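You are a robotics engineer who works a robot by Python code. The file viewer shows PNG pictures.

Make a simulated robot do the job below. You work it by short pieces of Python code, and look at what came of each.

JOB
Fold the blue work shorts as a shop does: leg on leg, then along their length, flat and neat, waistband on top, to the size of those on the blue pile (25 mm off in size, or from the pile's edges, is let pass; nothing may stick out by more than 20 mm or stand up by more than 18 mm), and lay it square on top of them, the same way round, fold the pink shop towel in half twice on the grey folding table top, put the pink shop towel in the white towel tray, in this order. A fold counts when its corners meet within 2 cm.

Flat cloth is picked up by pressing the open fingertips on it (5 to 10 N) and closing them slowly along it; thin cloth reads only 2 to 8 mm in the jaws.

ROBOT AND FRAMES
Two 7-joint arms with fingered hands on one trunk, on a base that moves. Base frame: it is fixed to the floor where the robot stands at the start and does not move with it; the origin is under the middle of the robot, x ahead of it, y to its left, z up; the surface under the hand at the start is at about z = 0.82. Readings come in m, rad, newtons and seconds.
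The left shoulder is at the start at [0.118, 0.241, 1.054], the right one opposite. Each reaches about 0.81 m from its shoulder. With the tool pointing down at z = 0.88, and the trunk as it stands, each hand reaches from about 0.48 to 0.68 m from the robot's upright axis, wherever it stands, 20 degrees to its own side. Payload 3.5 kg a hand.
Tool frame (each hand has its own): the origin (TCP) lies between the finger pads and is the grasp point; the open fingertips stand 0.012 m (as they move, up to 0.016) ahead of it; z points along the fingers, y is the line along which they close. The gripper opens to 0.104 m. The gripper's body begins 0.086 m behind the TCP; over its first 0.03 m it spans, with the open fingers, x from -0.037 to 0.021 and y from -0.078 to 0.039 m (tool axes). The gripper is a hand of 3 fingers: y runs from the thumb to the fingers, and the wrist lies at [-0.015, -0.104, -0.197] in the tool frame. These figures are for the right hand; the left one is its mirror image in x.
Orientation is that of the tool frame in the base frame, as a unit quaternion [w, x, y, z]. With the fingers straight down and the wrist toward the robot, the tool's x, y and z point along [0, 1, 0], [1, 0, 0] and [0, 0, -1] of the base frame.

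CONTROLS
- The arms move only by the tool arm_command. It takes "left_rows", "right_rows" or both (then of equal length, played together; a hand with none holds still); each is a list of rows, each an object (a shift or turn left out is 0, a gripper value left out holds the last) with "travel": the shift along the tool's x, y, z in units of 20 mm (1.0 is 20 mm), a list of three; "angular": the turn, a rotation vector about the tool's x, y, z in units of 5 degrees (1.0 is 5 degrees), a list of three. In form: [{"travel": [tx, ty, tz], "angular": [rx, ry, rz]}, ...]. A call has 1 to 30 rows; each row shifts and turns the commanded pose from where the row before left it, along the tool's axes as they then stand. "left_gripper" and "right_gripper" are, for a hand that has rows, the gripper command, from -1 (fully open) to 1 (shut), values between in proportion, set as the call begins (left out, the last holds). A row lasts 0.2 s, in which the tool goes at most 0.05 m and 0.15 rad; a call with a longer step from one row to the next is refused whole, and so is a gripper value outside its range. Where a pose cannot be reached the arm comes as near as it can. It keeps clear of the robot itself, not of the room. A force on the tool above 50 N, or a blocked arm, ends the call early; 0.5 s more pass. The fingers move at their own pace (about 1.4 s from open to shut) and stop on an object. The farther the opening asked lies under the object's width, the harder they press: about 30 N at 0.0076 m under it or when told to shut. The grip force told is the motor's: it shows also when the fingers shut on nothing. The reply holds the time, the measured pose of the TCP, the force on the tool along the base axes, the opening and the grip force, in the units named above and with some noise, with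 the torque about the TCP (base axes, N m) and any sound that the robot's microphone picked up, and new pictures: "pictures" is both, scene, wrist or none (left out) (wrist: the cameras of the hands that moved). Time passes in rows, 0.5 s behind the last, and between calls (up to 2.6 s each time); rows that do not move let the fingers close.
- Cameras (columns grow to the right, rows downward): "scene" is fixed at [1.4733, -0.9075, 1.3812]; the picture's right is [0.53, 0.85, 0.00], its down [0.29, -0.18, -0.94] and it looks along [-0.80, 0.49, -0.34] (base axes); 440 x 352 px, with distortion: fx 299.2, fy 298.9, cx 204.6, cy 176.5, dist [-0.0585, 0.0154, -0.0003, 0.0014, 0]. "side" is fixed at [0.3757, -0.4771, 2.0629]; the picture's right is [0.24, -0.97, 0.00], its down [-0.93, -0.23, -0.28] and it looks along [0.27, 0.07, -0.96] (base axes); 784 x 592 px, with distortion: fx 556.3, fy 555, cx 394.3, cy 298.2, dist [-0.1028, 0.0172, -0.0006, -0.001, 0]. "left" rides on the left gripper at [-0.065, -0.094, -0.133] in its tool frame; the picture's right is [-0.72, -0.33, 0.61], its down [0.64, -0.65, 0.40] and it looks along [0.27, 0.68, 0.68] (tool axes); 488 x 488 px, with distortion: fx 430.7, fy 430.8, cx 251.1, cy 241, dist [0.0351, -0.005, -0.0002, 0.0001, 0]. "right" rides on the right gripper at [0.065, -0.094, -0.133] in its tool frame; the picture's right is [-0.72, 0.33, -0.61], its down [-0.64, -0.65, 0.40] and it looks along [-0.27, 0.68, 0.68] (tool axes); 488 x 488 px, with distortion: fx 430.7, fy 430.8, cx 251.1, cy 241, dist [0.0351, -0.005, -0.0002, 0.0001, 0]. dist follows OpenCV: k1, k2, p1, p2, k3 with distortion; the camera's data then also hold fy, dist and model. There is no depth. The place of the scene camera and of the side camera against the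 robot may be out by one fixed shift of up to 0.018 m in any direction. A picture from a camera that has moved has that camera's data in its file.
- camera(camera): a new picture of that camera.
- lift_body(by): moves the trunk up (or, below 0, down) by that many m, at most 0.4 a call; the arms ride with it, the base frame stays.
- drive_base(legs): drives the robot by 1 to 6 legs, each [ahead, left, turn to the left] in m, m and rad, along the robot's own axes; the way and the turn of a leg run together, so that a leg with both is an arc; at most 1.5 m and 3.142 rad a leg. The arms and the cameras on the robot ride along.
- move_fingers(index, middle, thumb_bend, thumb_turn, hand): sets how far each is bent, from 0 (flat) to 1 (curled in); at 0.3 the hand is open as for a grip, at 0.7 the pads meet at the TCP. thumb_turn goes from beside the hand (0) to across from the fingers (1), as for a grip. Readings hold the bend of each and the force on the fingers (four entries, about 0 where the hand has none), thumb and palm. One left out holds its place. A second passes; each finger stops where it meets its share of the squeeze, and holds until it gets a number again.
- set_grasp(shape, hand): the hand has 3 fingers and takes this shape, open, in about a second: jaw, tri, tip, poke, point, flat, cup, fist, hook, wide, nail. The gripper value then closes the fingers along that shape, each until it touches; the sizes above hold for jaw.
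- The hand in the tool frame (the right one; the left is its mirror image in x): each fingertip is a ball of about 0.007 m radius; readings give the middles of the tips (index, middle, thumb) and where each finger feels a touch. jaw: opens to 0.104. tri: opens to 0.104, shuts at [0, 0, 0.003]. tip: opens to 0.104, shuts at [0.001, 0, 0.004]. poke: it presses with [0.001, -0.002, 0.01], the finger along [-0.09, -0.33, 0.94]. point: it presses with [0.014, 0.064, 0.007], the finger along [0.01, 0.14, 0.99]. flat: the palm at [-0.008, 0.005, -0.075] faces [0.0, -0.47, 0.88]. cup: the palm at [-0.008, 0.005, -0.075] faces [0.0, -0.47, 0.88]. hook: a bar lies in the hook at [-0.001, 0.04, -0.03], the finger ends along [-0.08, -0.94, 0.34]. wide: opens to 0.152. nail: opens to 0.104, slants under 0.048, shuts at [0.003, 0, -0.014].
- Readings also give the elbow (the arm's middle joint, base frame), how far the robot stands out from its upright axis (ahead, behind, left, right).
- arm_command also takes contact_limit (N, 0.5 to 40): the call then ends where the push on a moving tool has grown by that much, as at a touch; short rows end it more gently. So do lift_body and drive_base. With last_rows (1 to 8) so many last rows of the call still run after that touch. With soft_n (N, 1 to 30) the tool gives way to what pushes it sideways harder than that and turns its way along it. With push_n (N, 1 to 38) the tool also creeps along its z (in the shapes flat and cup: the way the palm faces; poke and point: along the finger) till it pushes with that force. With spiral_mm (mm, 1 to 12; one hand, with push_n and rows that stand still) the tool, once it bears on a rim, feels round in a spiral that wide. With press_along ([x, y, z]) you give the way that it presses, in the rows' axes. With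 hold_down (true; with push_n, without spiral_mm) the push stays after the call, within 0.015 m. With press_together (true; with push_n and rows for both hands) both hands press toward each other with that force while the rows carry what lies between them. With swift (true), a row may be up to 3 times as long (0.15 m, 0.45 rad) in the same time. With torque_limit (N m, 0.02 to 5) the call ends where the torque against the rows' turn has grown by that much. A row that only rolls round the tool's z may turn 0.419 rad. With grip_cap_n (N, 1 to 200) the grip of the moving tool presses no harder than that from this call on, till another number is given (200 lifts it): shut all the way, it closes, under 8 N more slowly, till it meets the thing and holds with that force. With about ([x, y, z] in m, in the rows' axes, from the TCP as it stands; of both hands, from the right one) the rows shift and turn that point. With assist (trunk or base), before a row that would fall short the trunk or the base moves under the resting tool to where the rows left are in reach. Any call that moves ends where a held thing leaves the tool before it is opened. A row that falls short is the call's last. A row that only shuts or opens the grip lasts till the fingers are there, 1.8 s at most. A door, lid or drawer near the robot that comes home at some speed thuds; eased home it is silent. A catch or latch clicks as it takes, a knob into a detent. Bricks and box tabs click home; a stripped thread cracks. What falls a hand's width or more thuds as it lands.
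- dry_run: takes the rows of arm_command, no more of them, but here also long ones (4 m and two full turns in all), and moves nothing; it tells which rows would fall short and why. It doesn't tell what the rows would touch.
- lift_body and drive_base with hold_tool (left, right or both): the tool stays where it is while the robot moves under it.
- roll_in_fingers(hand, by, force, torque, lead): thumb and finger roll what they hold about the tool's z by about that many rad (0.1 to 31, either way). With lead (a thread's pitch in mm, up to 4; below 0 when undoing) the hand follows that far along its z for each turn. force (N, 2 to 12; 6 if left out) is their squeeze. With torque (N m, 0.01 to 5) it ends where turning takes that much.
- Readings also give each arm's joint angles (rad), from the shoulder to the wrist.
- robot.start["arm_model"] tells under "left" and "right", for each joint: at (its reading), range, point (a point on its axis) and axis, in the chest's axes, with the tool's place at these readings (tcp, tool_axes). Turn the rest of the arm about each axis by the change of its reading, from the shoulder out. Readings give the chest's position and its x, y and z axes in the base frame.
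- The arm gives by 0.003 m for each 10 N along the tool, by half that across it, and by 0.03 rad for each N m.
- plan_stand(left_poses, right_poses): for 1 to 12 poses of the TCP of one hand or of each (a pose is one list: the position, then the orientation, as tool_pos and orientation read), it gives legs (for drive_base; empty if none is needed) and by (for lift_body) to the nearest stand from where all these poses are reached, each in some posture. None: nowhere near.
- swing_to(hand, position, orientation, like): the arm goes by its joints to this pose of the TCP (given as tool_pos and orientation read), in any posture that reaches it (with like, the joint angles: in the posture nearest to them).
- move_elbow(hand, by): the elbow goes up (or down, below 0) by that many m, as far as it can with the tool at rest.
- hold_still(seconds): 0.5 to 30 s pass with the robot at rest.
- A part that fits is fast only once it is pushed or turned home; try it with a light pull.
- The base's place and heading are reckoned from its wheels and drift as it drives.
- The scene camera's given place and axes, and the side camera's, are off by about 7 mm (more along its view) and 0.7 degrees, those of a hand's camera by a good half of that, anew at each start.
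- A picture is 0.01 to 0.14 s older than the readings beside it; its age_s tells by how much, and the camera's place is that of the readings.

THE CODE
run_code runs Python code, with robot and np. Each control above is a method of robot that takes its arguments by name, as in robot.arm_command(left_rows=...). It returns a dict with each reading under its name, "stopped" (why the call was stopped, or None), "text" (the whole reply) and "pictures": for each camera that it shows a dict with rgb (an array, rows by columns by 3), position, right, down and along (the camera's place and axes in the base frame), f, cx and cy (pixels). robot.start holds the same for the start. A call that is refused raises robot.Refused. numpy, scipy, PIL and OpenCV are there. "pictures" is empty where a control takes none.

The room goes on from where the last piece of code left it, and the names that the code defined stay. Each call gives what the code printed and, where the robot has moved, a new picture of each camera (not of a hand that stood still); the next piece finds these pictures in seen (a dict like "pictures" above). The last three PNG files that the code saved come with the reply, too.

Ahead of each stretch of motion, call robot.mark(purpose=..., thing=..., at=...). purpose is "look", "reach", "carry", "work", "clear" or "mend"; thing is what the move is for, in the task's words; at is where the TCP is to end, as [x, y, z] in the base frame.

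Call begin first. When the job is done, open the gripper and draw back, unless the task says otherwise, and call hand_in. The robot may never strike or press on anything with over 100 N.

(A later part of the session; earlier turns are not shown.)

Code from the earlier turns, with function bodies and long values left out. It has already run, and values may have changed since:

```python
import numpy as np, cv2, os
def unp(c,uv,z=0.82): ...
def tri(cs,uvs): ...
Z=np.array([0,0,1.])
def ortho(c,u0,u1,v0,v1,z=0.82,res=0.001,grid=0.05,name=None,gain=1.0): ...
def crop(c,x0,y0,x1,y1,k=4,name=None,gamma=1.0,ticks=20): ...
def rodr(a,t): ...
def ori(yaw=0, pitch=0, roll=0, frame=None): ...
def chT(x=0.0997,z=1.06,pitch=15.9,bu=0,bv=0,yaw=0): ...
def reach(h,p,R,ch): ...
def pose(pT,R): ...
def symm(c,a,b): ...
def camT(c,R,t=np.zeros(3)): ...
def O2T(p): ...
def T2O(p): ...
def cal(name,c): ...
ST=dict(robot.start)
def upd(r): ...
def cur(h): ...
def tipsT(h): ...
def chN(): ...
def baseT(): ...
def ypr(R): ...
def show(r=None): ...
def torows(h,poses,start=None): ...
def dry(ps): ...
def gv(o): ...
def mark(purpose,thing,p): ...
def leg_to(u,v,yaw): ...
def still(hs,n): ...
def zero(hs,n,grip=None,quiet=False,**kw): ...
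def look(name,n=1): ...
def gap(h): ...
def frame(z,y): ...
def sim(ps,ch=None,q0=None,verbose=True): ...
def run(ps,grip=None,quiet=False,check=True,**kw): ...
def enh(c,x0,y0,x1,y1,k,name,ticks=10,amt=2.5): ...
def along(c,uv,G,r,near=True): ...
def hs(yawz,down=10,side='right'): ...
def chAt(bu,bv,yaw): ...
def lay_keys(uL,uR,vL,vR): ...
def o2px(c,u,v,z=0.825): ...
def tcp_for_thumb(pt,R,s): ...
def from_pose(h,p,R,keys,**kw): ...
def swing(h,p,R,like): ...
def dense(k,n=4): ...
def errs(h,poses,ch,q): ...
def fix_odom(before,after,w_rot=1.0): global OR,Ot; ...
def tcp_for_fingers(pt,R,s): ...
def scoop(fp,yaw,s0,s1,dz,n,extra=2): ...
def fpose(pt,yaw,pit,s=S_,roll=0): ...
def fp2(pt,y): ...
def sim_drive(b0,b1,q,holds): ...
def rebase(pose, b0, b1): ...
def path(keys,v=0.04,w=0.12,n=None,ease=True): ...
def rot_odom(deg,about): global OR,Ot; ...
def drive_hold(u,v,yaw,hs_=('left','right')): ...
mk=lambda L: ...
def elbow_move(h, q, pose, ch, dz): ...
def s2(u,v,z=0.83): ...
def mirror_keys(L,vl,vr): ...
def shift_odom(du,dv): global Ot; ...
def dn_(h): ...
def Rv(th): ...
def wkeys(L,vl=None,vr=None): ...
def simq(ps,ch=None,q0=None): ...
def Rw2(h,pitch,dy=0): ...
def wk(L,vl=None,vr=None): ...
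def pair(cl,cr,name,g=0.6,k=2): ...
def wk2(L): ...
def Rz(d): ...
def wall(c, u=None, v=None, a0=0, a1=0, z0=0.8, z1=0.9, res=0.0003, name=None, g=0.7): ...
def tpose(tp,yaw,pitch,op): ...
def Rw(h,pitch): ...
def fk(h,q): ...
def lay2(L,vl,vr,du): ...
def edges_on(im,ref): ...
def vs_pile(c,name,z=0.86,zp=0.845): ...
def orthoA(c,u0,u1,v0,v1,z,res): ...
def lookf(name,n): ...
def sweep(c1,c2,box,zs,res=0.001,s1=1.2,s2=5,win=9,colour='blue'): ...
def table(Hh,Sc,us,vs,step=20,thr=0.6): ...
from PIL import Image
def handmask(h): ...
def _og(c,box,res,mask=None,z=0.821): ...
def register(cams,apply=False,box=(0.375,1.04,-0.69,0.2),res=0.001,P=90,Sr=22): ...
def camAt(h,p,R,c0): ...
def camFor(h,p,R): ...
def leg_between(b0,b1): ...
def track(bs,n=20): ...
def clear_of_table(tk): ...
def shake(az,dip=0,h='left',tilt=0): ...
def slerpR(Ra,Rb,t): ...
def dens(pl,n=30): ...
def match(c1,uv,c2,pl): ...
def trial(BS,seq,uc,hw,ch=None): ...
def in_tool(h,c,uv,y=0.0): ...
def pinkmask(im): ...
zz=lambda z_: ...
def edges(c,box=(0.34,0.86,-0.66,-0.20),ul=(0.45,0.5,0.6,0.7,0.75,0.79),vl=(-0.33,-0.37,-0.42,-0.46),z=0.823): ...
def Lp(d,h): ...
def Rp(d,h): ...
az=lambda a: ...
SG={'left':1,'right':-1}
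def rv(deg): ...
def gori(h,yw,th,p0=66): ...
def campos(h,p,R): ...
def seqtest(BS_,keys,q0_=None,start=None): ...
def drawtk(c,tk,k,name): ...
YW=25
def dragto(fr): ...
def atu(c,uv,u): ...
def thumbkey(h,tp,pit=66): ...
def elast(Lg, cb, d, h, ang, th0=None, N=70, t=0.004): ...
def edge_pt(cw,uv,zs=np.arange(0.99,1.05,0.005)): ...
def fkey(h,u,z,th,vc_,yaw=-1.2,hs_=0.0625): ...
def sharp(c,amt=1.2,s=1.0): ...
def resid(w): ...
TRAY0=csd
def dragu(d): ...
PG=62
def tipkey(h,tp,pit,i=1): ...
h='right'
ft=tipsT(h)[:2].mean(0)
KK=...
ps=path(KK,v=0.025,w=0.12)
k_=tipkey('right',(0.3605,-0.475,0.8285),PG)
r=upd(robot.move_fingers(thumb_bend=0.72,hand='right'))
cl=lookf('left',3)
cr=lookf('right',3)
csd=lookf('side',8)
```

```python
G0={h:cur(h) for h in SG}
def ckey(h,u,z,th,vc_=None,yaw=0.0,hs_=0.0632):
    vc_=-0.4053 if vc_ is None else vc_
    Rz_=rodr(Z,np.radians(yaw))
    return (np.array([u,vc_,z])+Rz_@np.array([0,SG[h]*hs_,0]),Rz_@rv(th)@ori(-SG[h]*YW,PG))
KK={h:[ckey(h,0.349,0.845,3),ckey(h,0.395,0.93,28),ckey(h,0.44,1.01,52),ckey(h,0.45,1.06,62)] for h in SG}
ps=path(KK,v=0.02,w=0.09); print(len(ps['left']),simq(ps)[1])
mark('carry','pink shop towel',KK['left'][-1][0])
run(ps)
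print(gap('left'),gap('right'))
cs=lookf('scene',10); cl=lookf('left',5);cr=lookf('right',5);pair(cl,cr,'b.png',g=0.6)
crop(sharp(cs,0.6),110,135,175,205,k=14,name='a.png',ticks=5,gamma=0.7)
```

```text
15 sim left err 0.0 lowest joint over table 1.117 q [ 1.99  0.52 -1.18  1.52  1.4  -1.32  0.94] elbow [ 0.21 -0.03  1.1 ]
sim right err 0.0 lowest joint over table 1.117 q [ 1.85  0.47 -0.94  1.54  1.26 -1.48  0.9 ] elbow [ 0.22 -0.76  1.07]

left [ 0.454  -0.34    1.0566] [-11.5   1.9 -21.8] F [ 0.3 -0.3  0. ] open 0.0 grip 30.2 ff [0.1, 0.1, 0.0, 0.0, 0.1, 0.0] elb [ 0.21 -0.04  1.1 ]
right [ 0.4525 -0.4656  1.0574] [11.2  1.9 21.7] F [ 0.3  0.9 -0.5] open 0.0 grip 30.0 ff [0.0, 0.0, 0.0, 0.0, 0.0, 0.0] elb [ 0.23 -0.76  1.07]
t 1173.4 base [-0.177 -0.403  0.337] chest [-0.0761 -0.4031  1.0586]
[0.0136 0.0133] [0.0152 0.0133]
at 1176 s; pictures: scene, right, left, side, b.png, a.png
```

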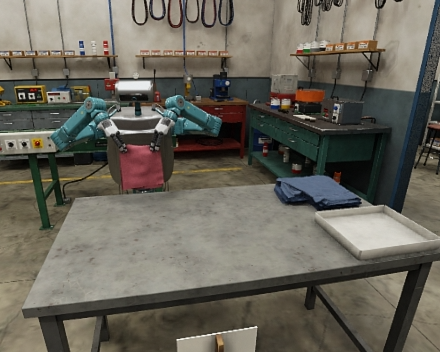

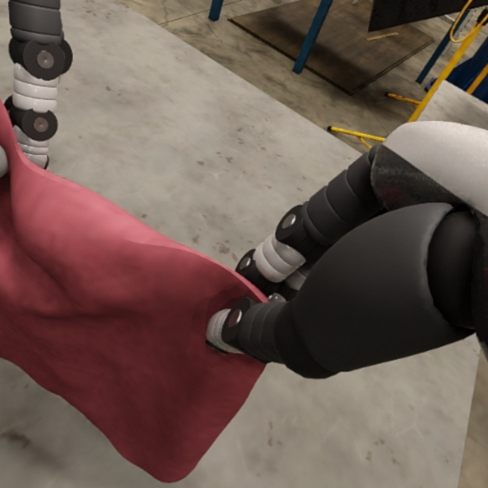

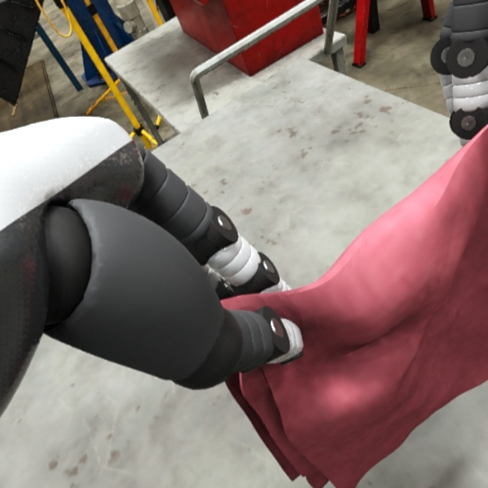

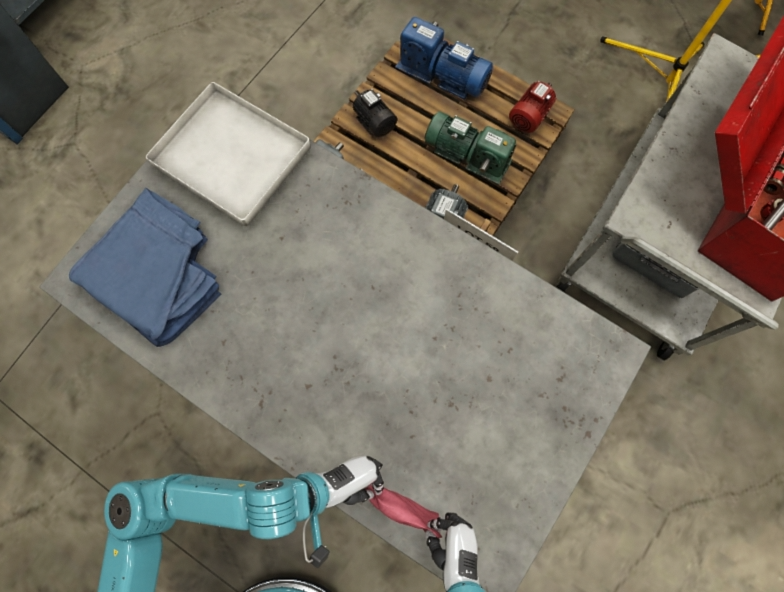

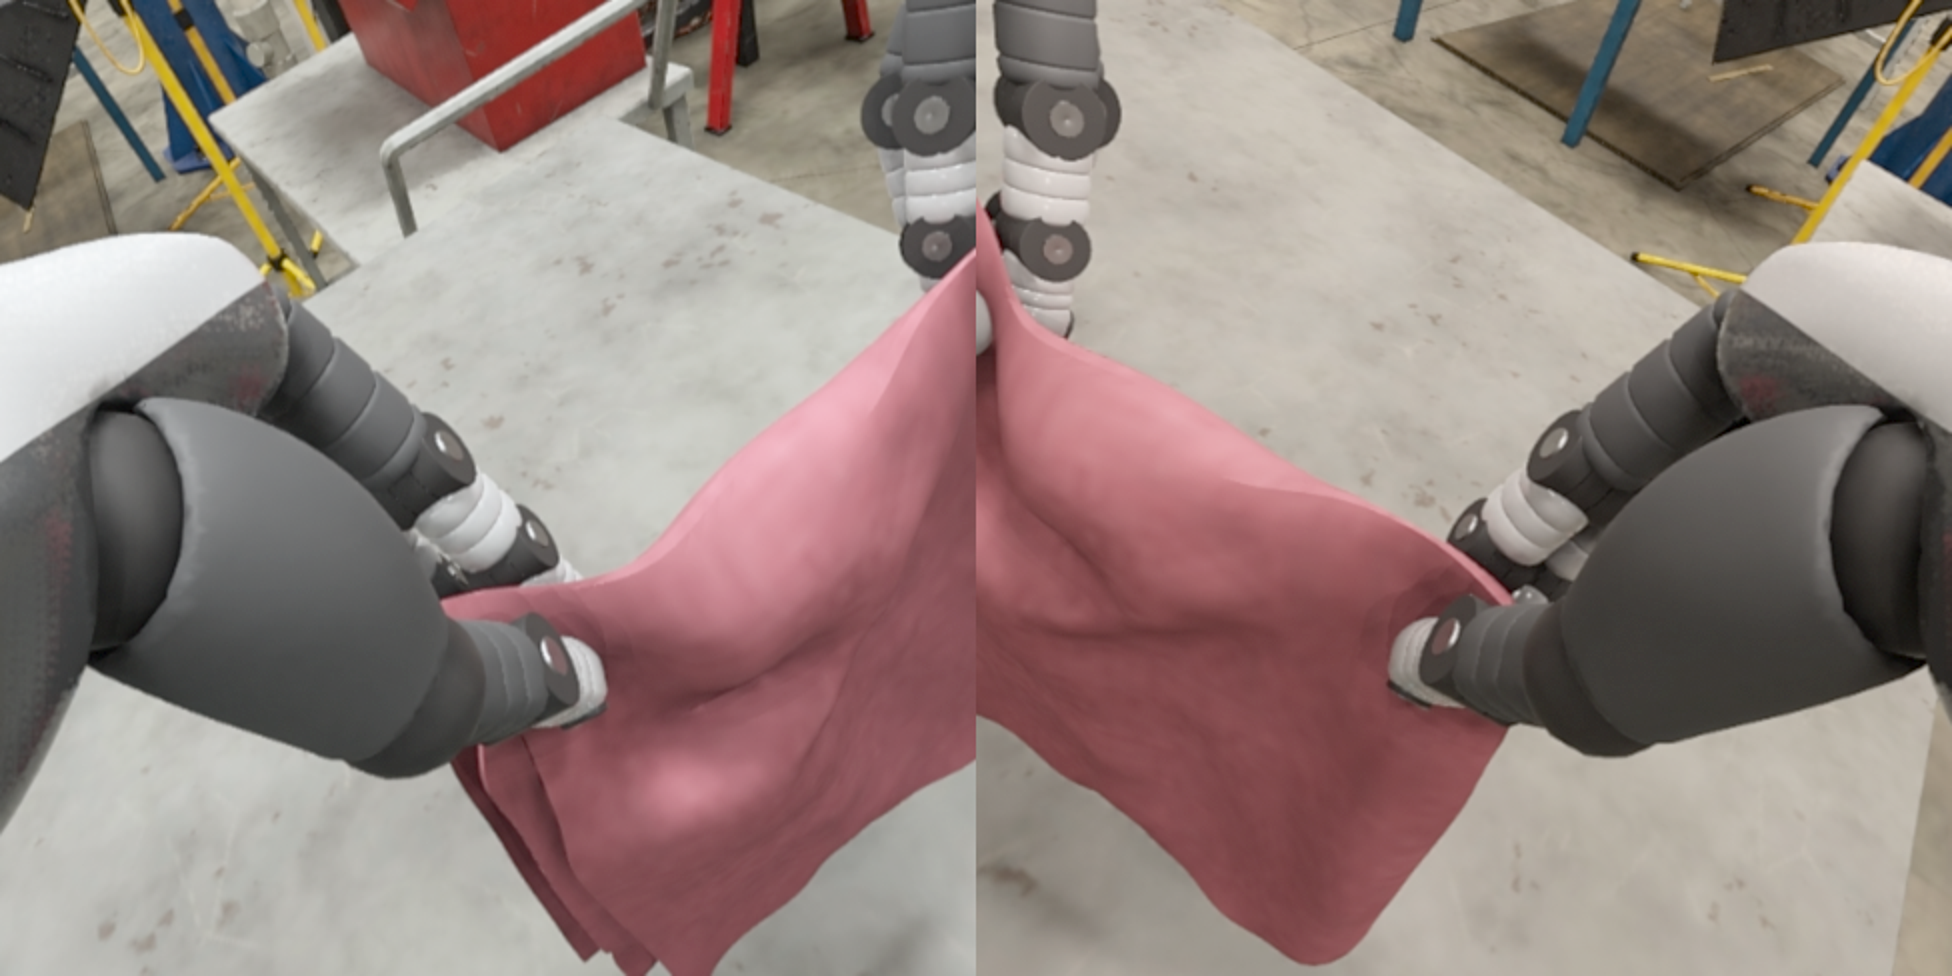

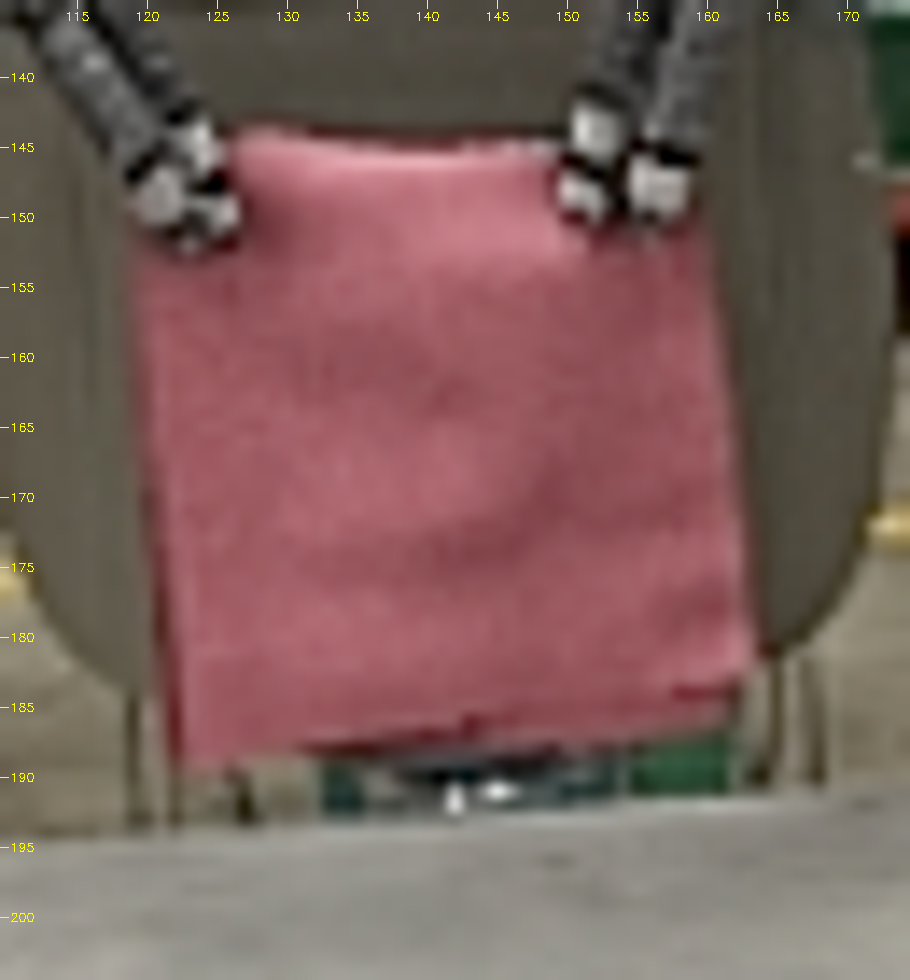

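```python
KK={h:[ckey(h,0.45,1.11,78,vc_=-0.403)] for h in SG}
ps=path(KK,v=0.015,w=0.06); print(len(ps['left']),simq(ps)[1])
mark('carry','pink shop towel',KK['left'][-1][0])
run(ps)
robot.hold_still(seconds=1.0)
cs=lookf('scene',10); cl=lookf('left',10);cr=lookf('right',10);pair(cl,cr,'b.png',g=0.6)
crop(sharp(cs,0.6),110,122,175,192,k=14,name='a.png',ticks=5,gamma=0.7)
crop(sharp(cl,0.6),220,340,370,488,k=7,name='c.png',ticks=10,gamma=0.55)
```

```text
6 sim left err 0.0 lowest joint over table 1.148 q [ 2.13  0.31 -1.12  1.02  1.6  -1.6   0.77] elbow [ 0.22 -0.09  1.15]
sim right err 0.0003 lowest joint over table 1.124 q [ 2.04  0.27 -0.9   1.04  1.41 -1.71  0.77] elbow [ 0.23 -0.7   1.13]

left [ 0.4488 -0.3406  1.1104] [-11.8 -13.3 -25.3] F [-0.4  0.1  0.4] open 0.0 grip 29.9 ff [0.0, 0.1, 0.0, 0.1, 0.1, 0.0] elb [ 0.22 -0.09  1.15]
right [ 0.4503 -0.4671  1.1098] [ 11.6 -13.5  25.1] F [0.1 0.7 0. ] open 0.0 grip 29.8 ff [0.0, 0.0, 0.0, 0.0, 0.0, 0.0] elb [ 0.23 -0.7   1.13]
t 1177.1 base [-0.177 -0.403  0.337] chest [-0.076  -0.4046  1.0584]
at 1179 s; pictures: scene, right, left, side, b.png, a.png, c.png
```

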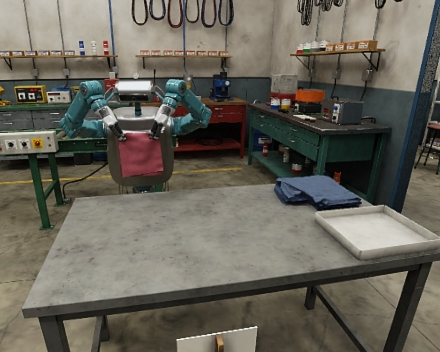

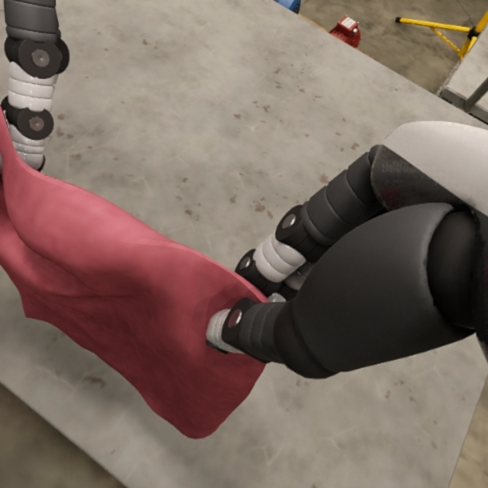

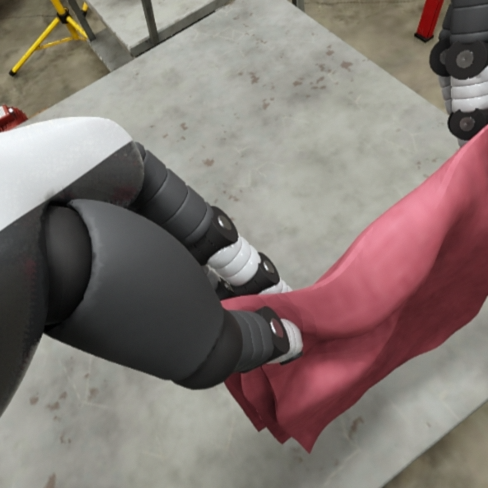

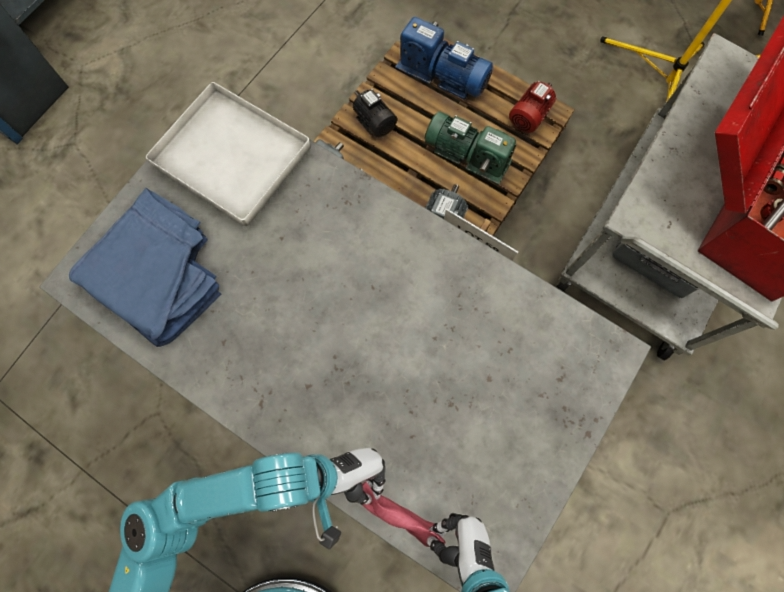

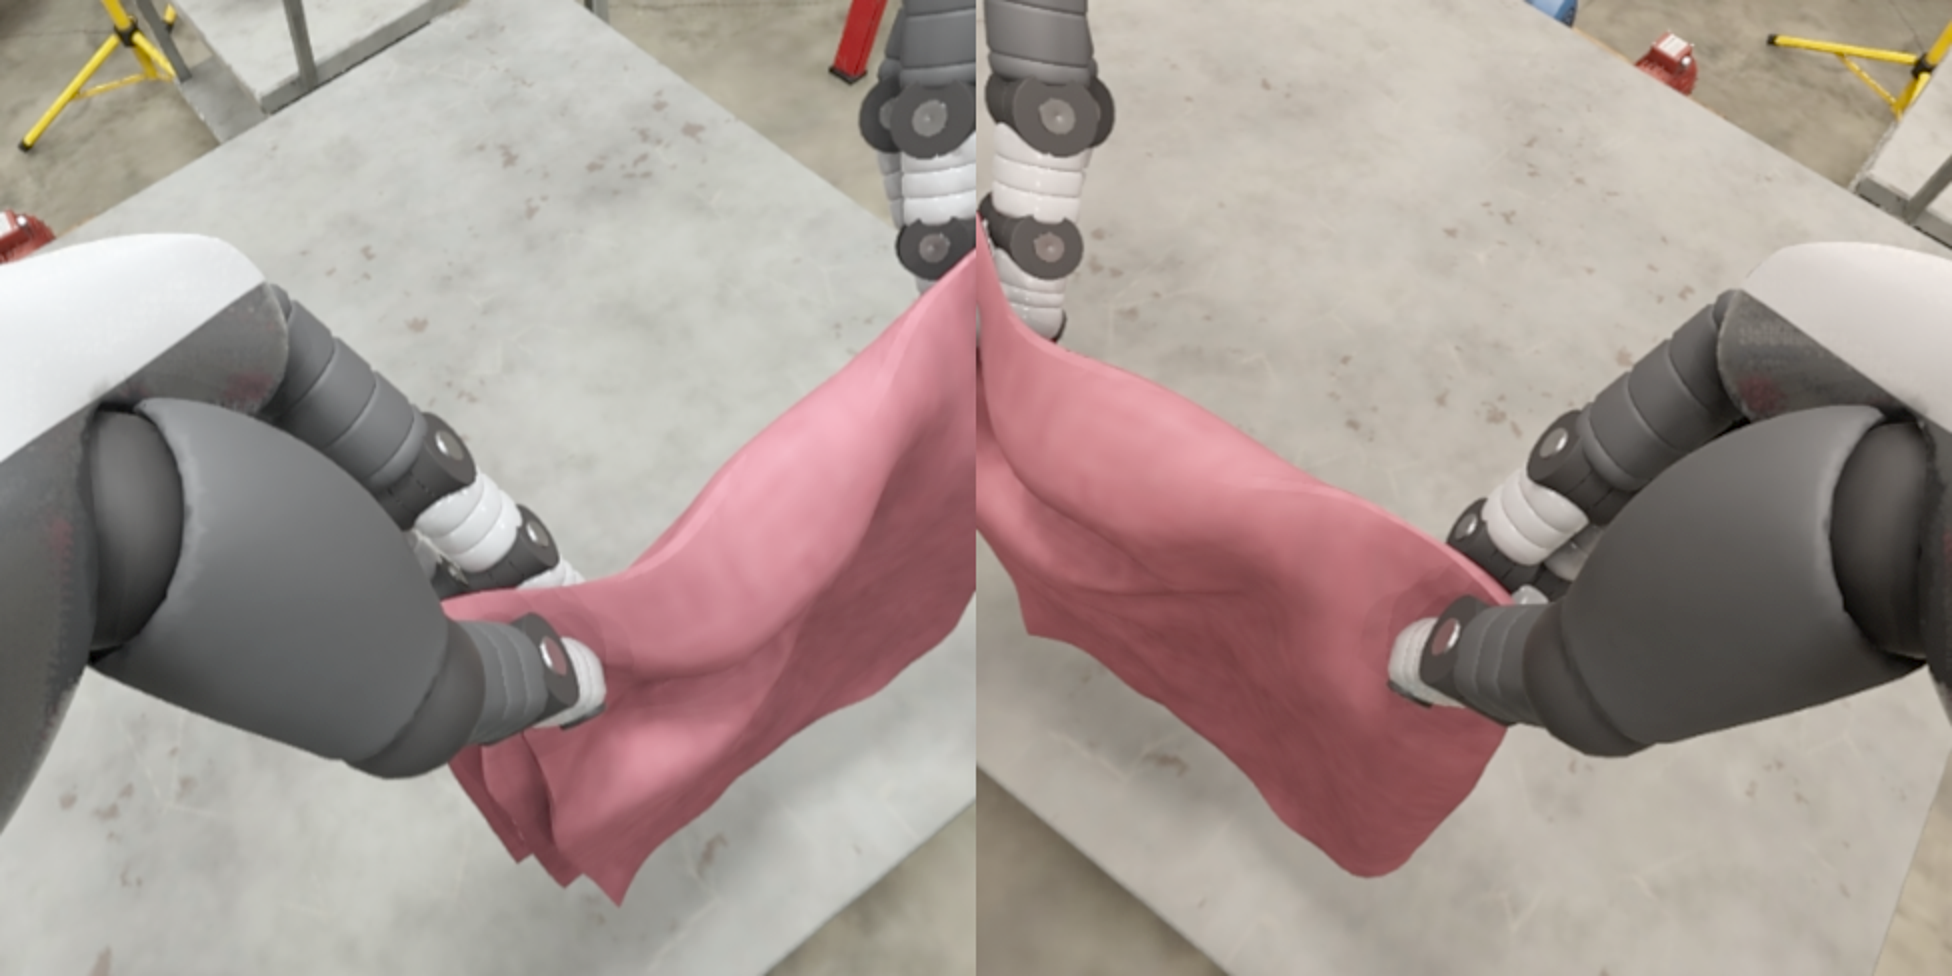

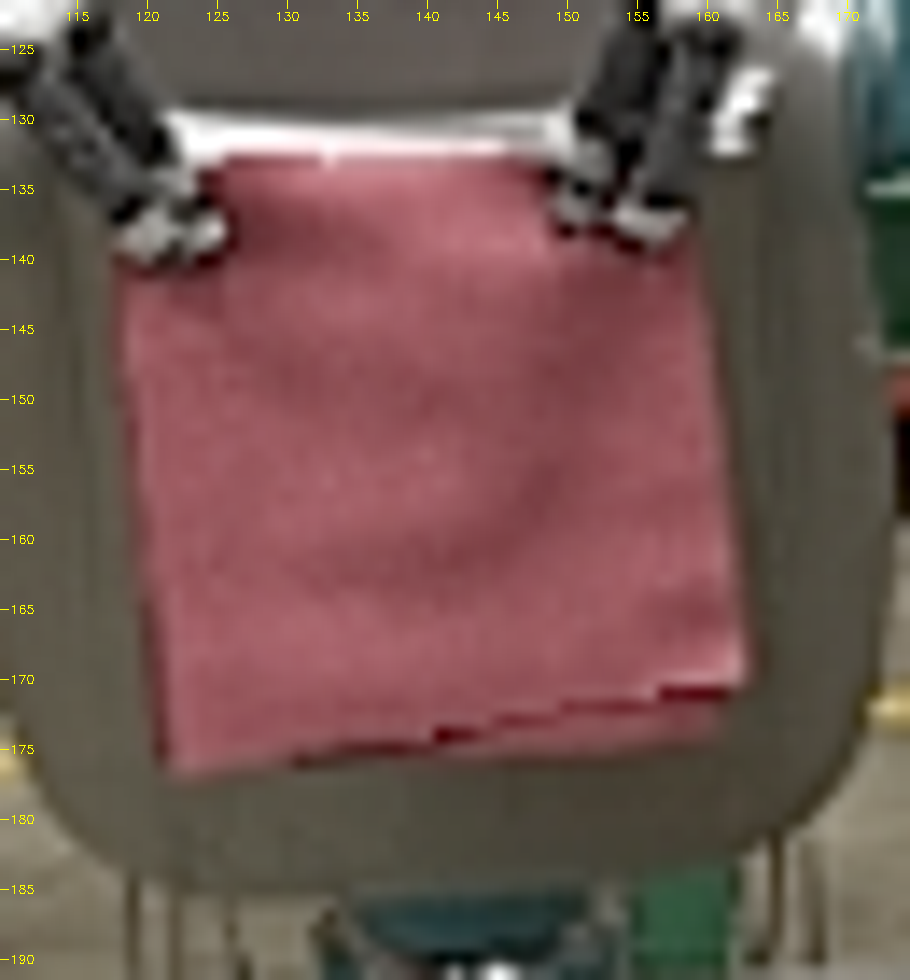

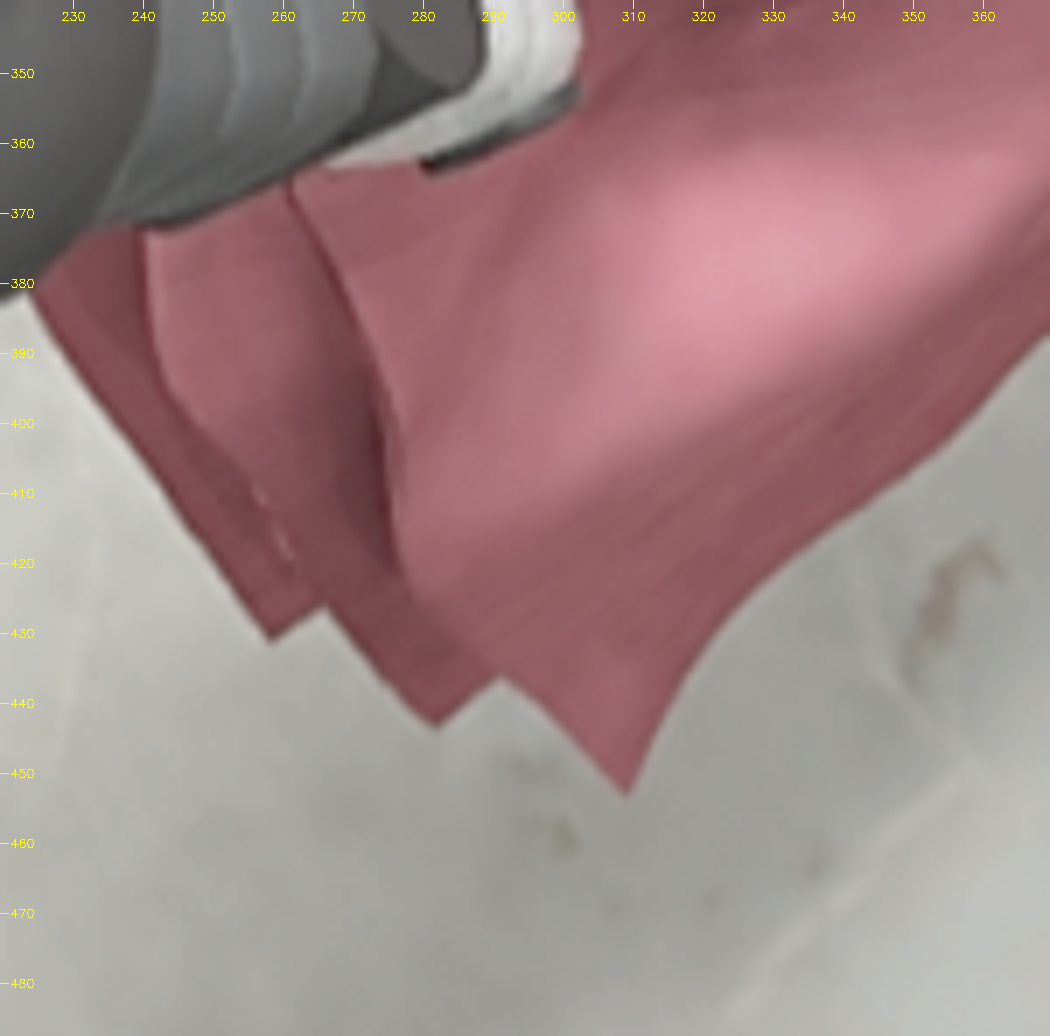

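```python
print('D',tri([cl,cr],[(309,453.5),(25.5,317)]))
print('B',tri([cl,cs],[(258.3,431),(160.9,174.3)]))
for nm,uv in (('B',(258.3,431)),('C',(282,443.5)),('D',(309,453.5))): print(nm,[unp(cl,np.array([uv]),z_)[0].round(4).tolist() for z_ in (0.935,0.945,0.955)])
for nm,uv in (('A',(162.8,170.4)),('B',(160.9,174.3)),('D?',(155,175.3)),('R',(121.5,176.8)),('topL',(159.2,138)),('topR',(117.8,140))): print(nm,[atu(cs,uv,u_).round(4).tolist() for u_ in (0.44,0.455)])
wall(sharp(cs,0.6),u=0.445,a0=-0.28,a1=-0.53,z0=0.90,z1=1.15,res=0.0003,name='a.png');
print(tipsT('left'),tipsT('right'))
```

```text
D (array([ 0.4114, -0.3206,  0.928 ]), [0.0005, 0.0005])
B (array([ 0.442 , -0.3068,  0.9354]), [0.0072, 0.0072])
B [[0.4423, -0.2996, 0.935], [0.4407, -0.3004, 0.945], [0.4391, -0.3012, 0.955]]
C [[0.426, -0.309, 0.935], [0.425, -0.3095, 0.945], [0.4239, -0.3101, 0.955]]
D [[0.4105, -0.3208, 0.935], [0.4099, -0.321, 0.945], [0.4092, -0.3211, 0.955]]
A [[0.44, -0.3048, 0.9517], [0.455, -0.3055, 0.9569]]
B [[0.44, -0.3139, 0.9341], [0.455, -0.3145, 0.9394]]
D? [[0.44, -0.3399, 0.9311], [0.455, -0.3402, 0.9365]]
R [[0.44, -0.4838, 0.9337], [0.455, -0.4824, 0.9391]]
topL [[0.44, -0.3137, 1.0973], [0.455, -0.3144, 1.1007]]
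topR [[0.44, -0.4845, 1.0963], [0.455, -0.4831, 1.0997]]
[[ 0.4513 -0.3479  1.1089]
 [ 0.4516 -0.3305  1.1016]
 [ 0.4392 -0.339   1.1101]] [[ 0.4554 -0.4575  1.1069]
 [ 0.4552 -0.4703  1.1032]
 [ 0.4414 -0.4636  1.1098]]
at 1179 s; pictures: a.png
```

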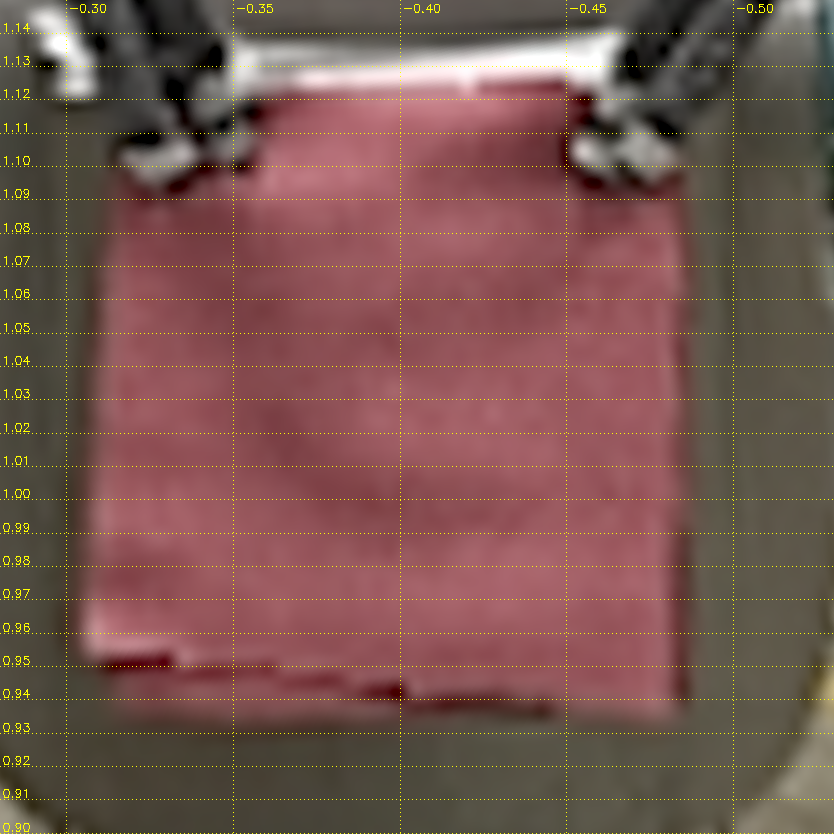

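```python
csd=lookf('side',4)
BSL=(0.897,0.96,-90)
WAY=[tuple(float(a) for a in baseT()),(-0.10,0.45,0),(0.10,0.86,-35),(0.50,1.02,-70),BSL]
tk=track(WAY); print(clear_of_table(tk).min(), [np.round(leg_between(a,b),3).tolist() for a,b in zip(WAY[:-1],WAY[1:])])
drawtk(cs,tk,2.5,'a.png'); drawtk(csd,tk,1.3,'b.png')
hp_=np.c_[tk[:,0]+0.627*np.cos(np.radians(tk[:,2])),tk[:,1]+0.627*np.sin(np.radians(tk[:,2]))]; print(hp_[::8].round(2).tolist())
```

```text
0.36499923844968407 [[0.079, 0.853, -0.006], [0.069, 0.458, -0.611], [0.118, 0.421, -0.611], [0.129, 0.382, -0.349]]
[[0.45, -0.36], [0.48, -0.02], [0.52, 0.32], [0.55, 0.47], [0.58, 0.49], [0.62, 0.5], [0.66, 0.48], [0.7, 0.44], [0.76, 0.41], [0.84, 0.37]]
at 1179 s; pictures: a.png, b.png
```

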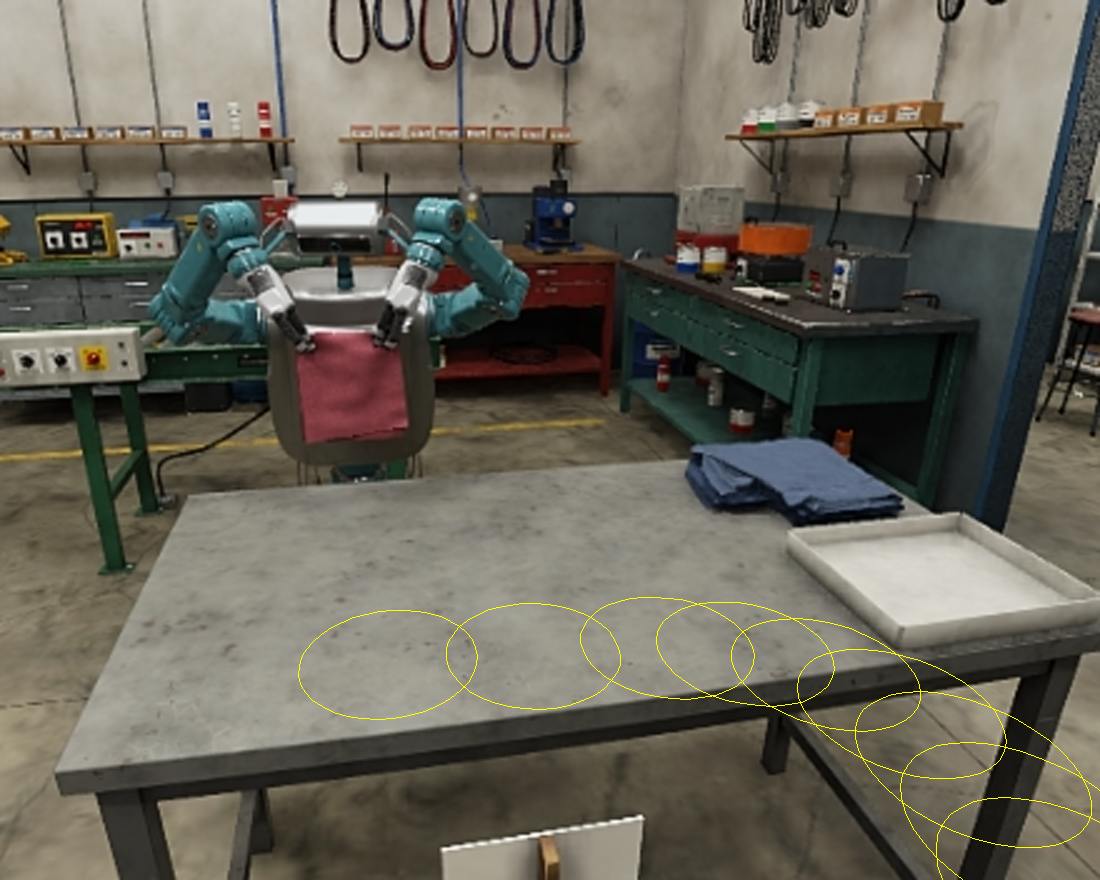

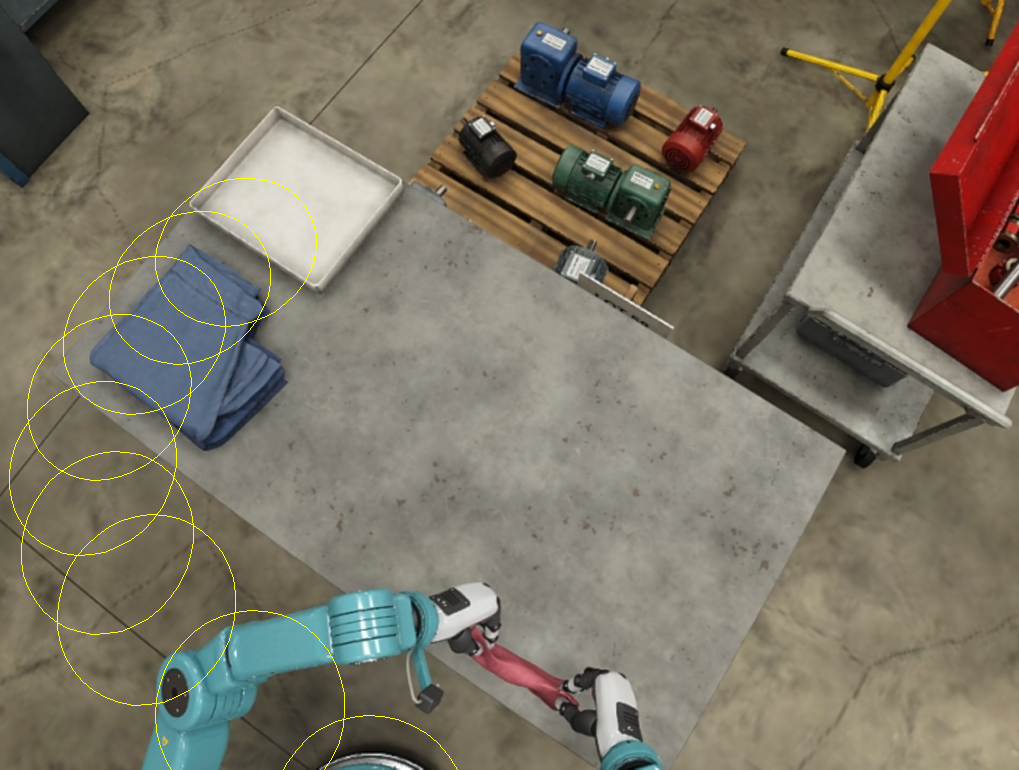

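```python
print('bench back leg',unp(cs,np.array([(370,202)]),0.0)[0].round(2),'front far leg',unp(cs,np.array([(250,165)]),0.0)[0].round(2),'corner',[unp(cs,np.array([(322,130)]),z_)[0].round(2).tolist() for z_ in (0.8,0.9,0.95)],'back top',[unp(cs,np.array([(390,128)]),z_)[0].round(2).tolist() for z_ in (0.8,0.9,0.95)])
BSL=(0.882,1.0,-90)
WAY=[tuple(float(a) for a in baseT()),(-0.04,0.45,0),(0.14,0.84,-35),(0.50,1.02,-70),BSL]
tk=track(WAY); print(clear_of_table(tk).min(), np.hypot(tk[:,0]+0.35,tk[:,1]-1.05).min())
```

```text
bench back leg [-0.85  2.    0.  ] front far leg [-2.36  1.13  0.  ] corner [[-0.96, 1.35, 0.8], [-0.5, 1.06, 0.9], [-0.28, 0.91, 0.95]] back top [[-0.96, 2.16, 0.8], [-0.5, 1.72, 0.9], [-0.27, 1.5, 0.95]]
0.32698253791317017 0.5163192600121927
at 1179 s; pictures: none, as the robot has not moved
```

```python
mark('carry','pink shop towel',rebase(cur('left'),baseT(),BSL)[0])
r=upd(robot.drive_base(legs=[leg_between(a,b) for a,b in zip(WAY[:-1],WAY[1:])])); show(r)
print(gap('left'),gap('right'))
cs=lookf('scene',8); cl=lookf('left',6);cr=lookf('right',6);pair(cl,cr,'b.png',g=0.8)
csd=lookf('side',6)
ims=[ortho(c,0.70,1.10,-0.05,0.62,z=0.857,res=0.001,grid=0.05) for c in (TRAY0,cl,cr)]
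Image.fromarray(np.vstack(ims)).save('a.png')
o=register({'left':cl,'right':cr},P=70,Sr=40,box=(0.375,1.04,-0.69,0.24))
```

```text
left [0.9157 0.3372 1.1111] [-104.5  -13.6  -25.4] F [-0.5 -0.2 -0.4] open 0.0 grip 29.6 ff [0.0, 0.0, 0.1, 0.0, 0.0, 0.1] elb [1.17 0.55 1.15]
right [0.7871 0.3432 1.1081] [-81.3 -13.5  25.1] F [1.2 0.8 0.4] open 0.0 grip 30.3 ff [0.0, 0.0, 0.0, 0.0, 0.0, 0.1] elb [0.57 0.57 1.12]
t 1189.7 base [  0.885   0.967 -92.539] chest [0.8783 0.8654 1.0577]
[0.0142 0.0139] [0.0152 0.0133]
left 10 at [0.7   0.133] shift [0.029 0.019] sd [0.0014 0.0026]
right 7 at [0.939 0.107] shift [0.028 0.032] sd [0.0021 0.0008]
centre [0.798 0.123] du,dv [0.029  0.0246] rot deg 2.91
at 1191 s; pictures: scene, right, left, side, b.png, a.png
```

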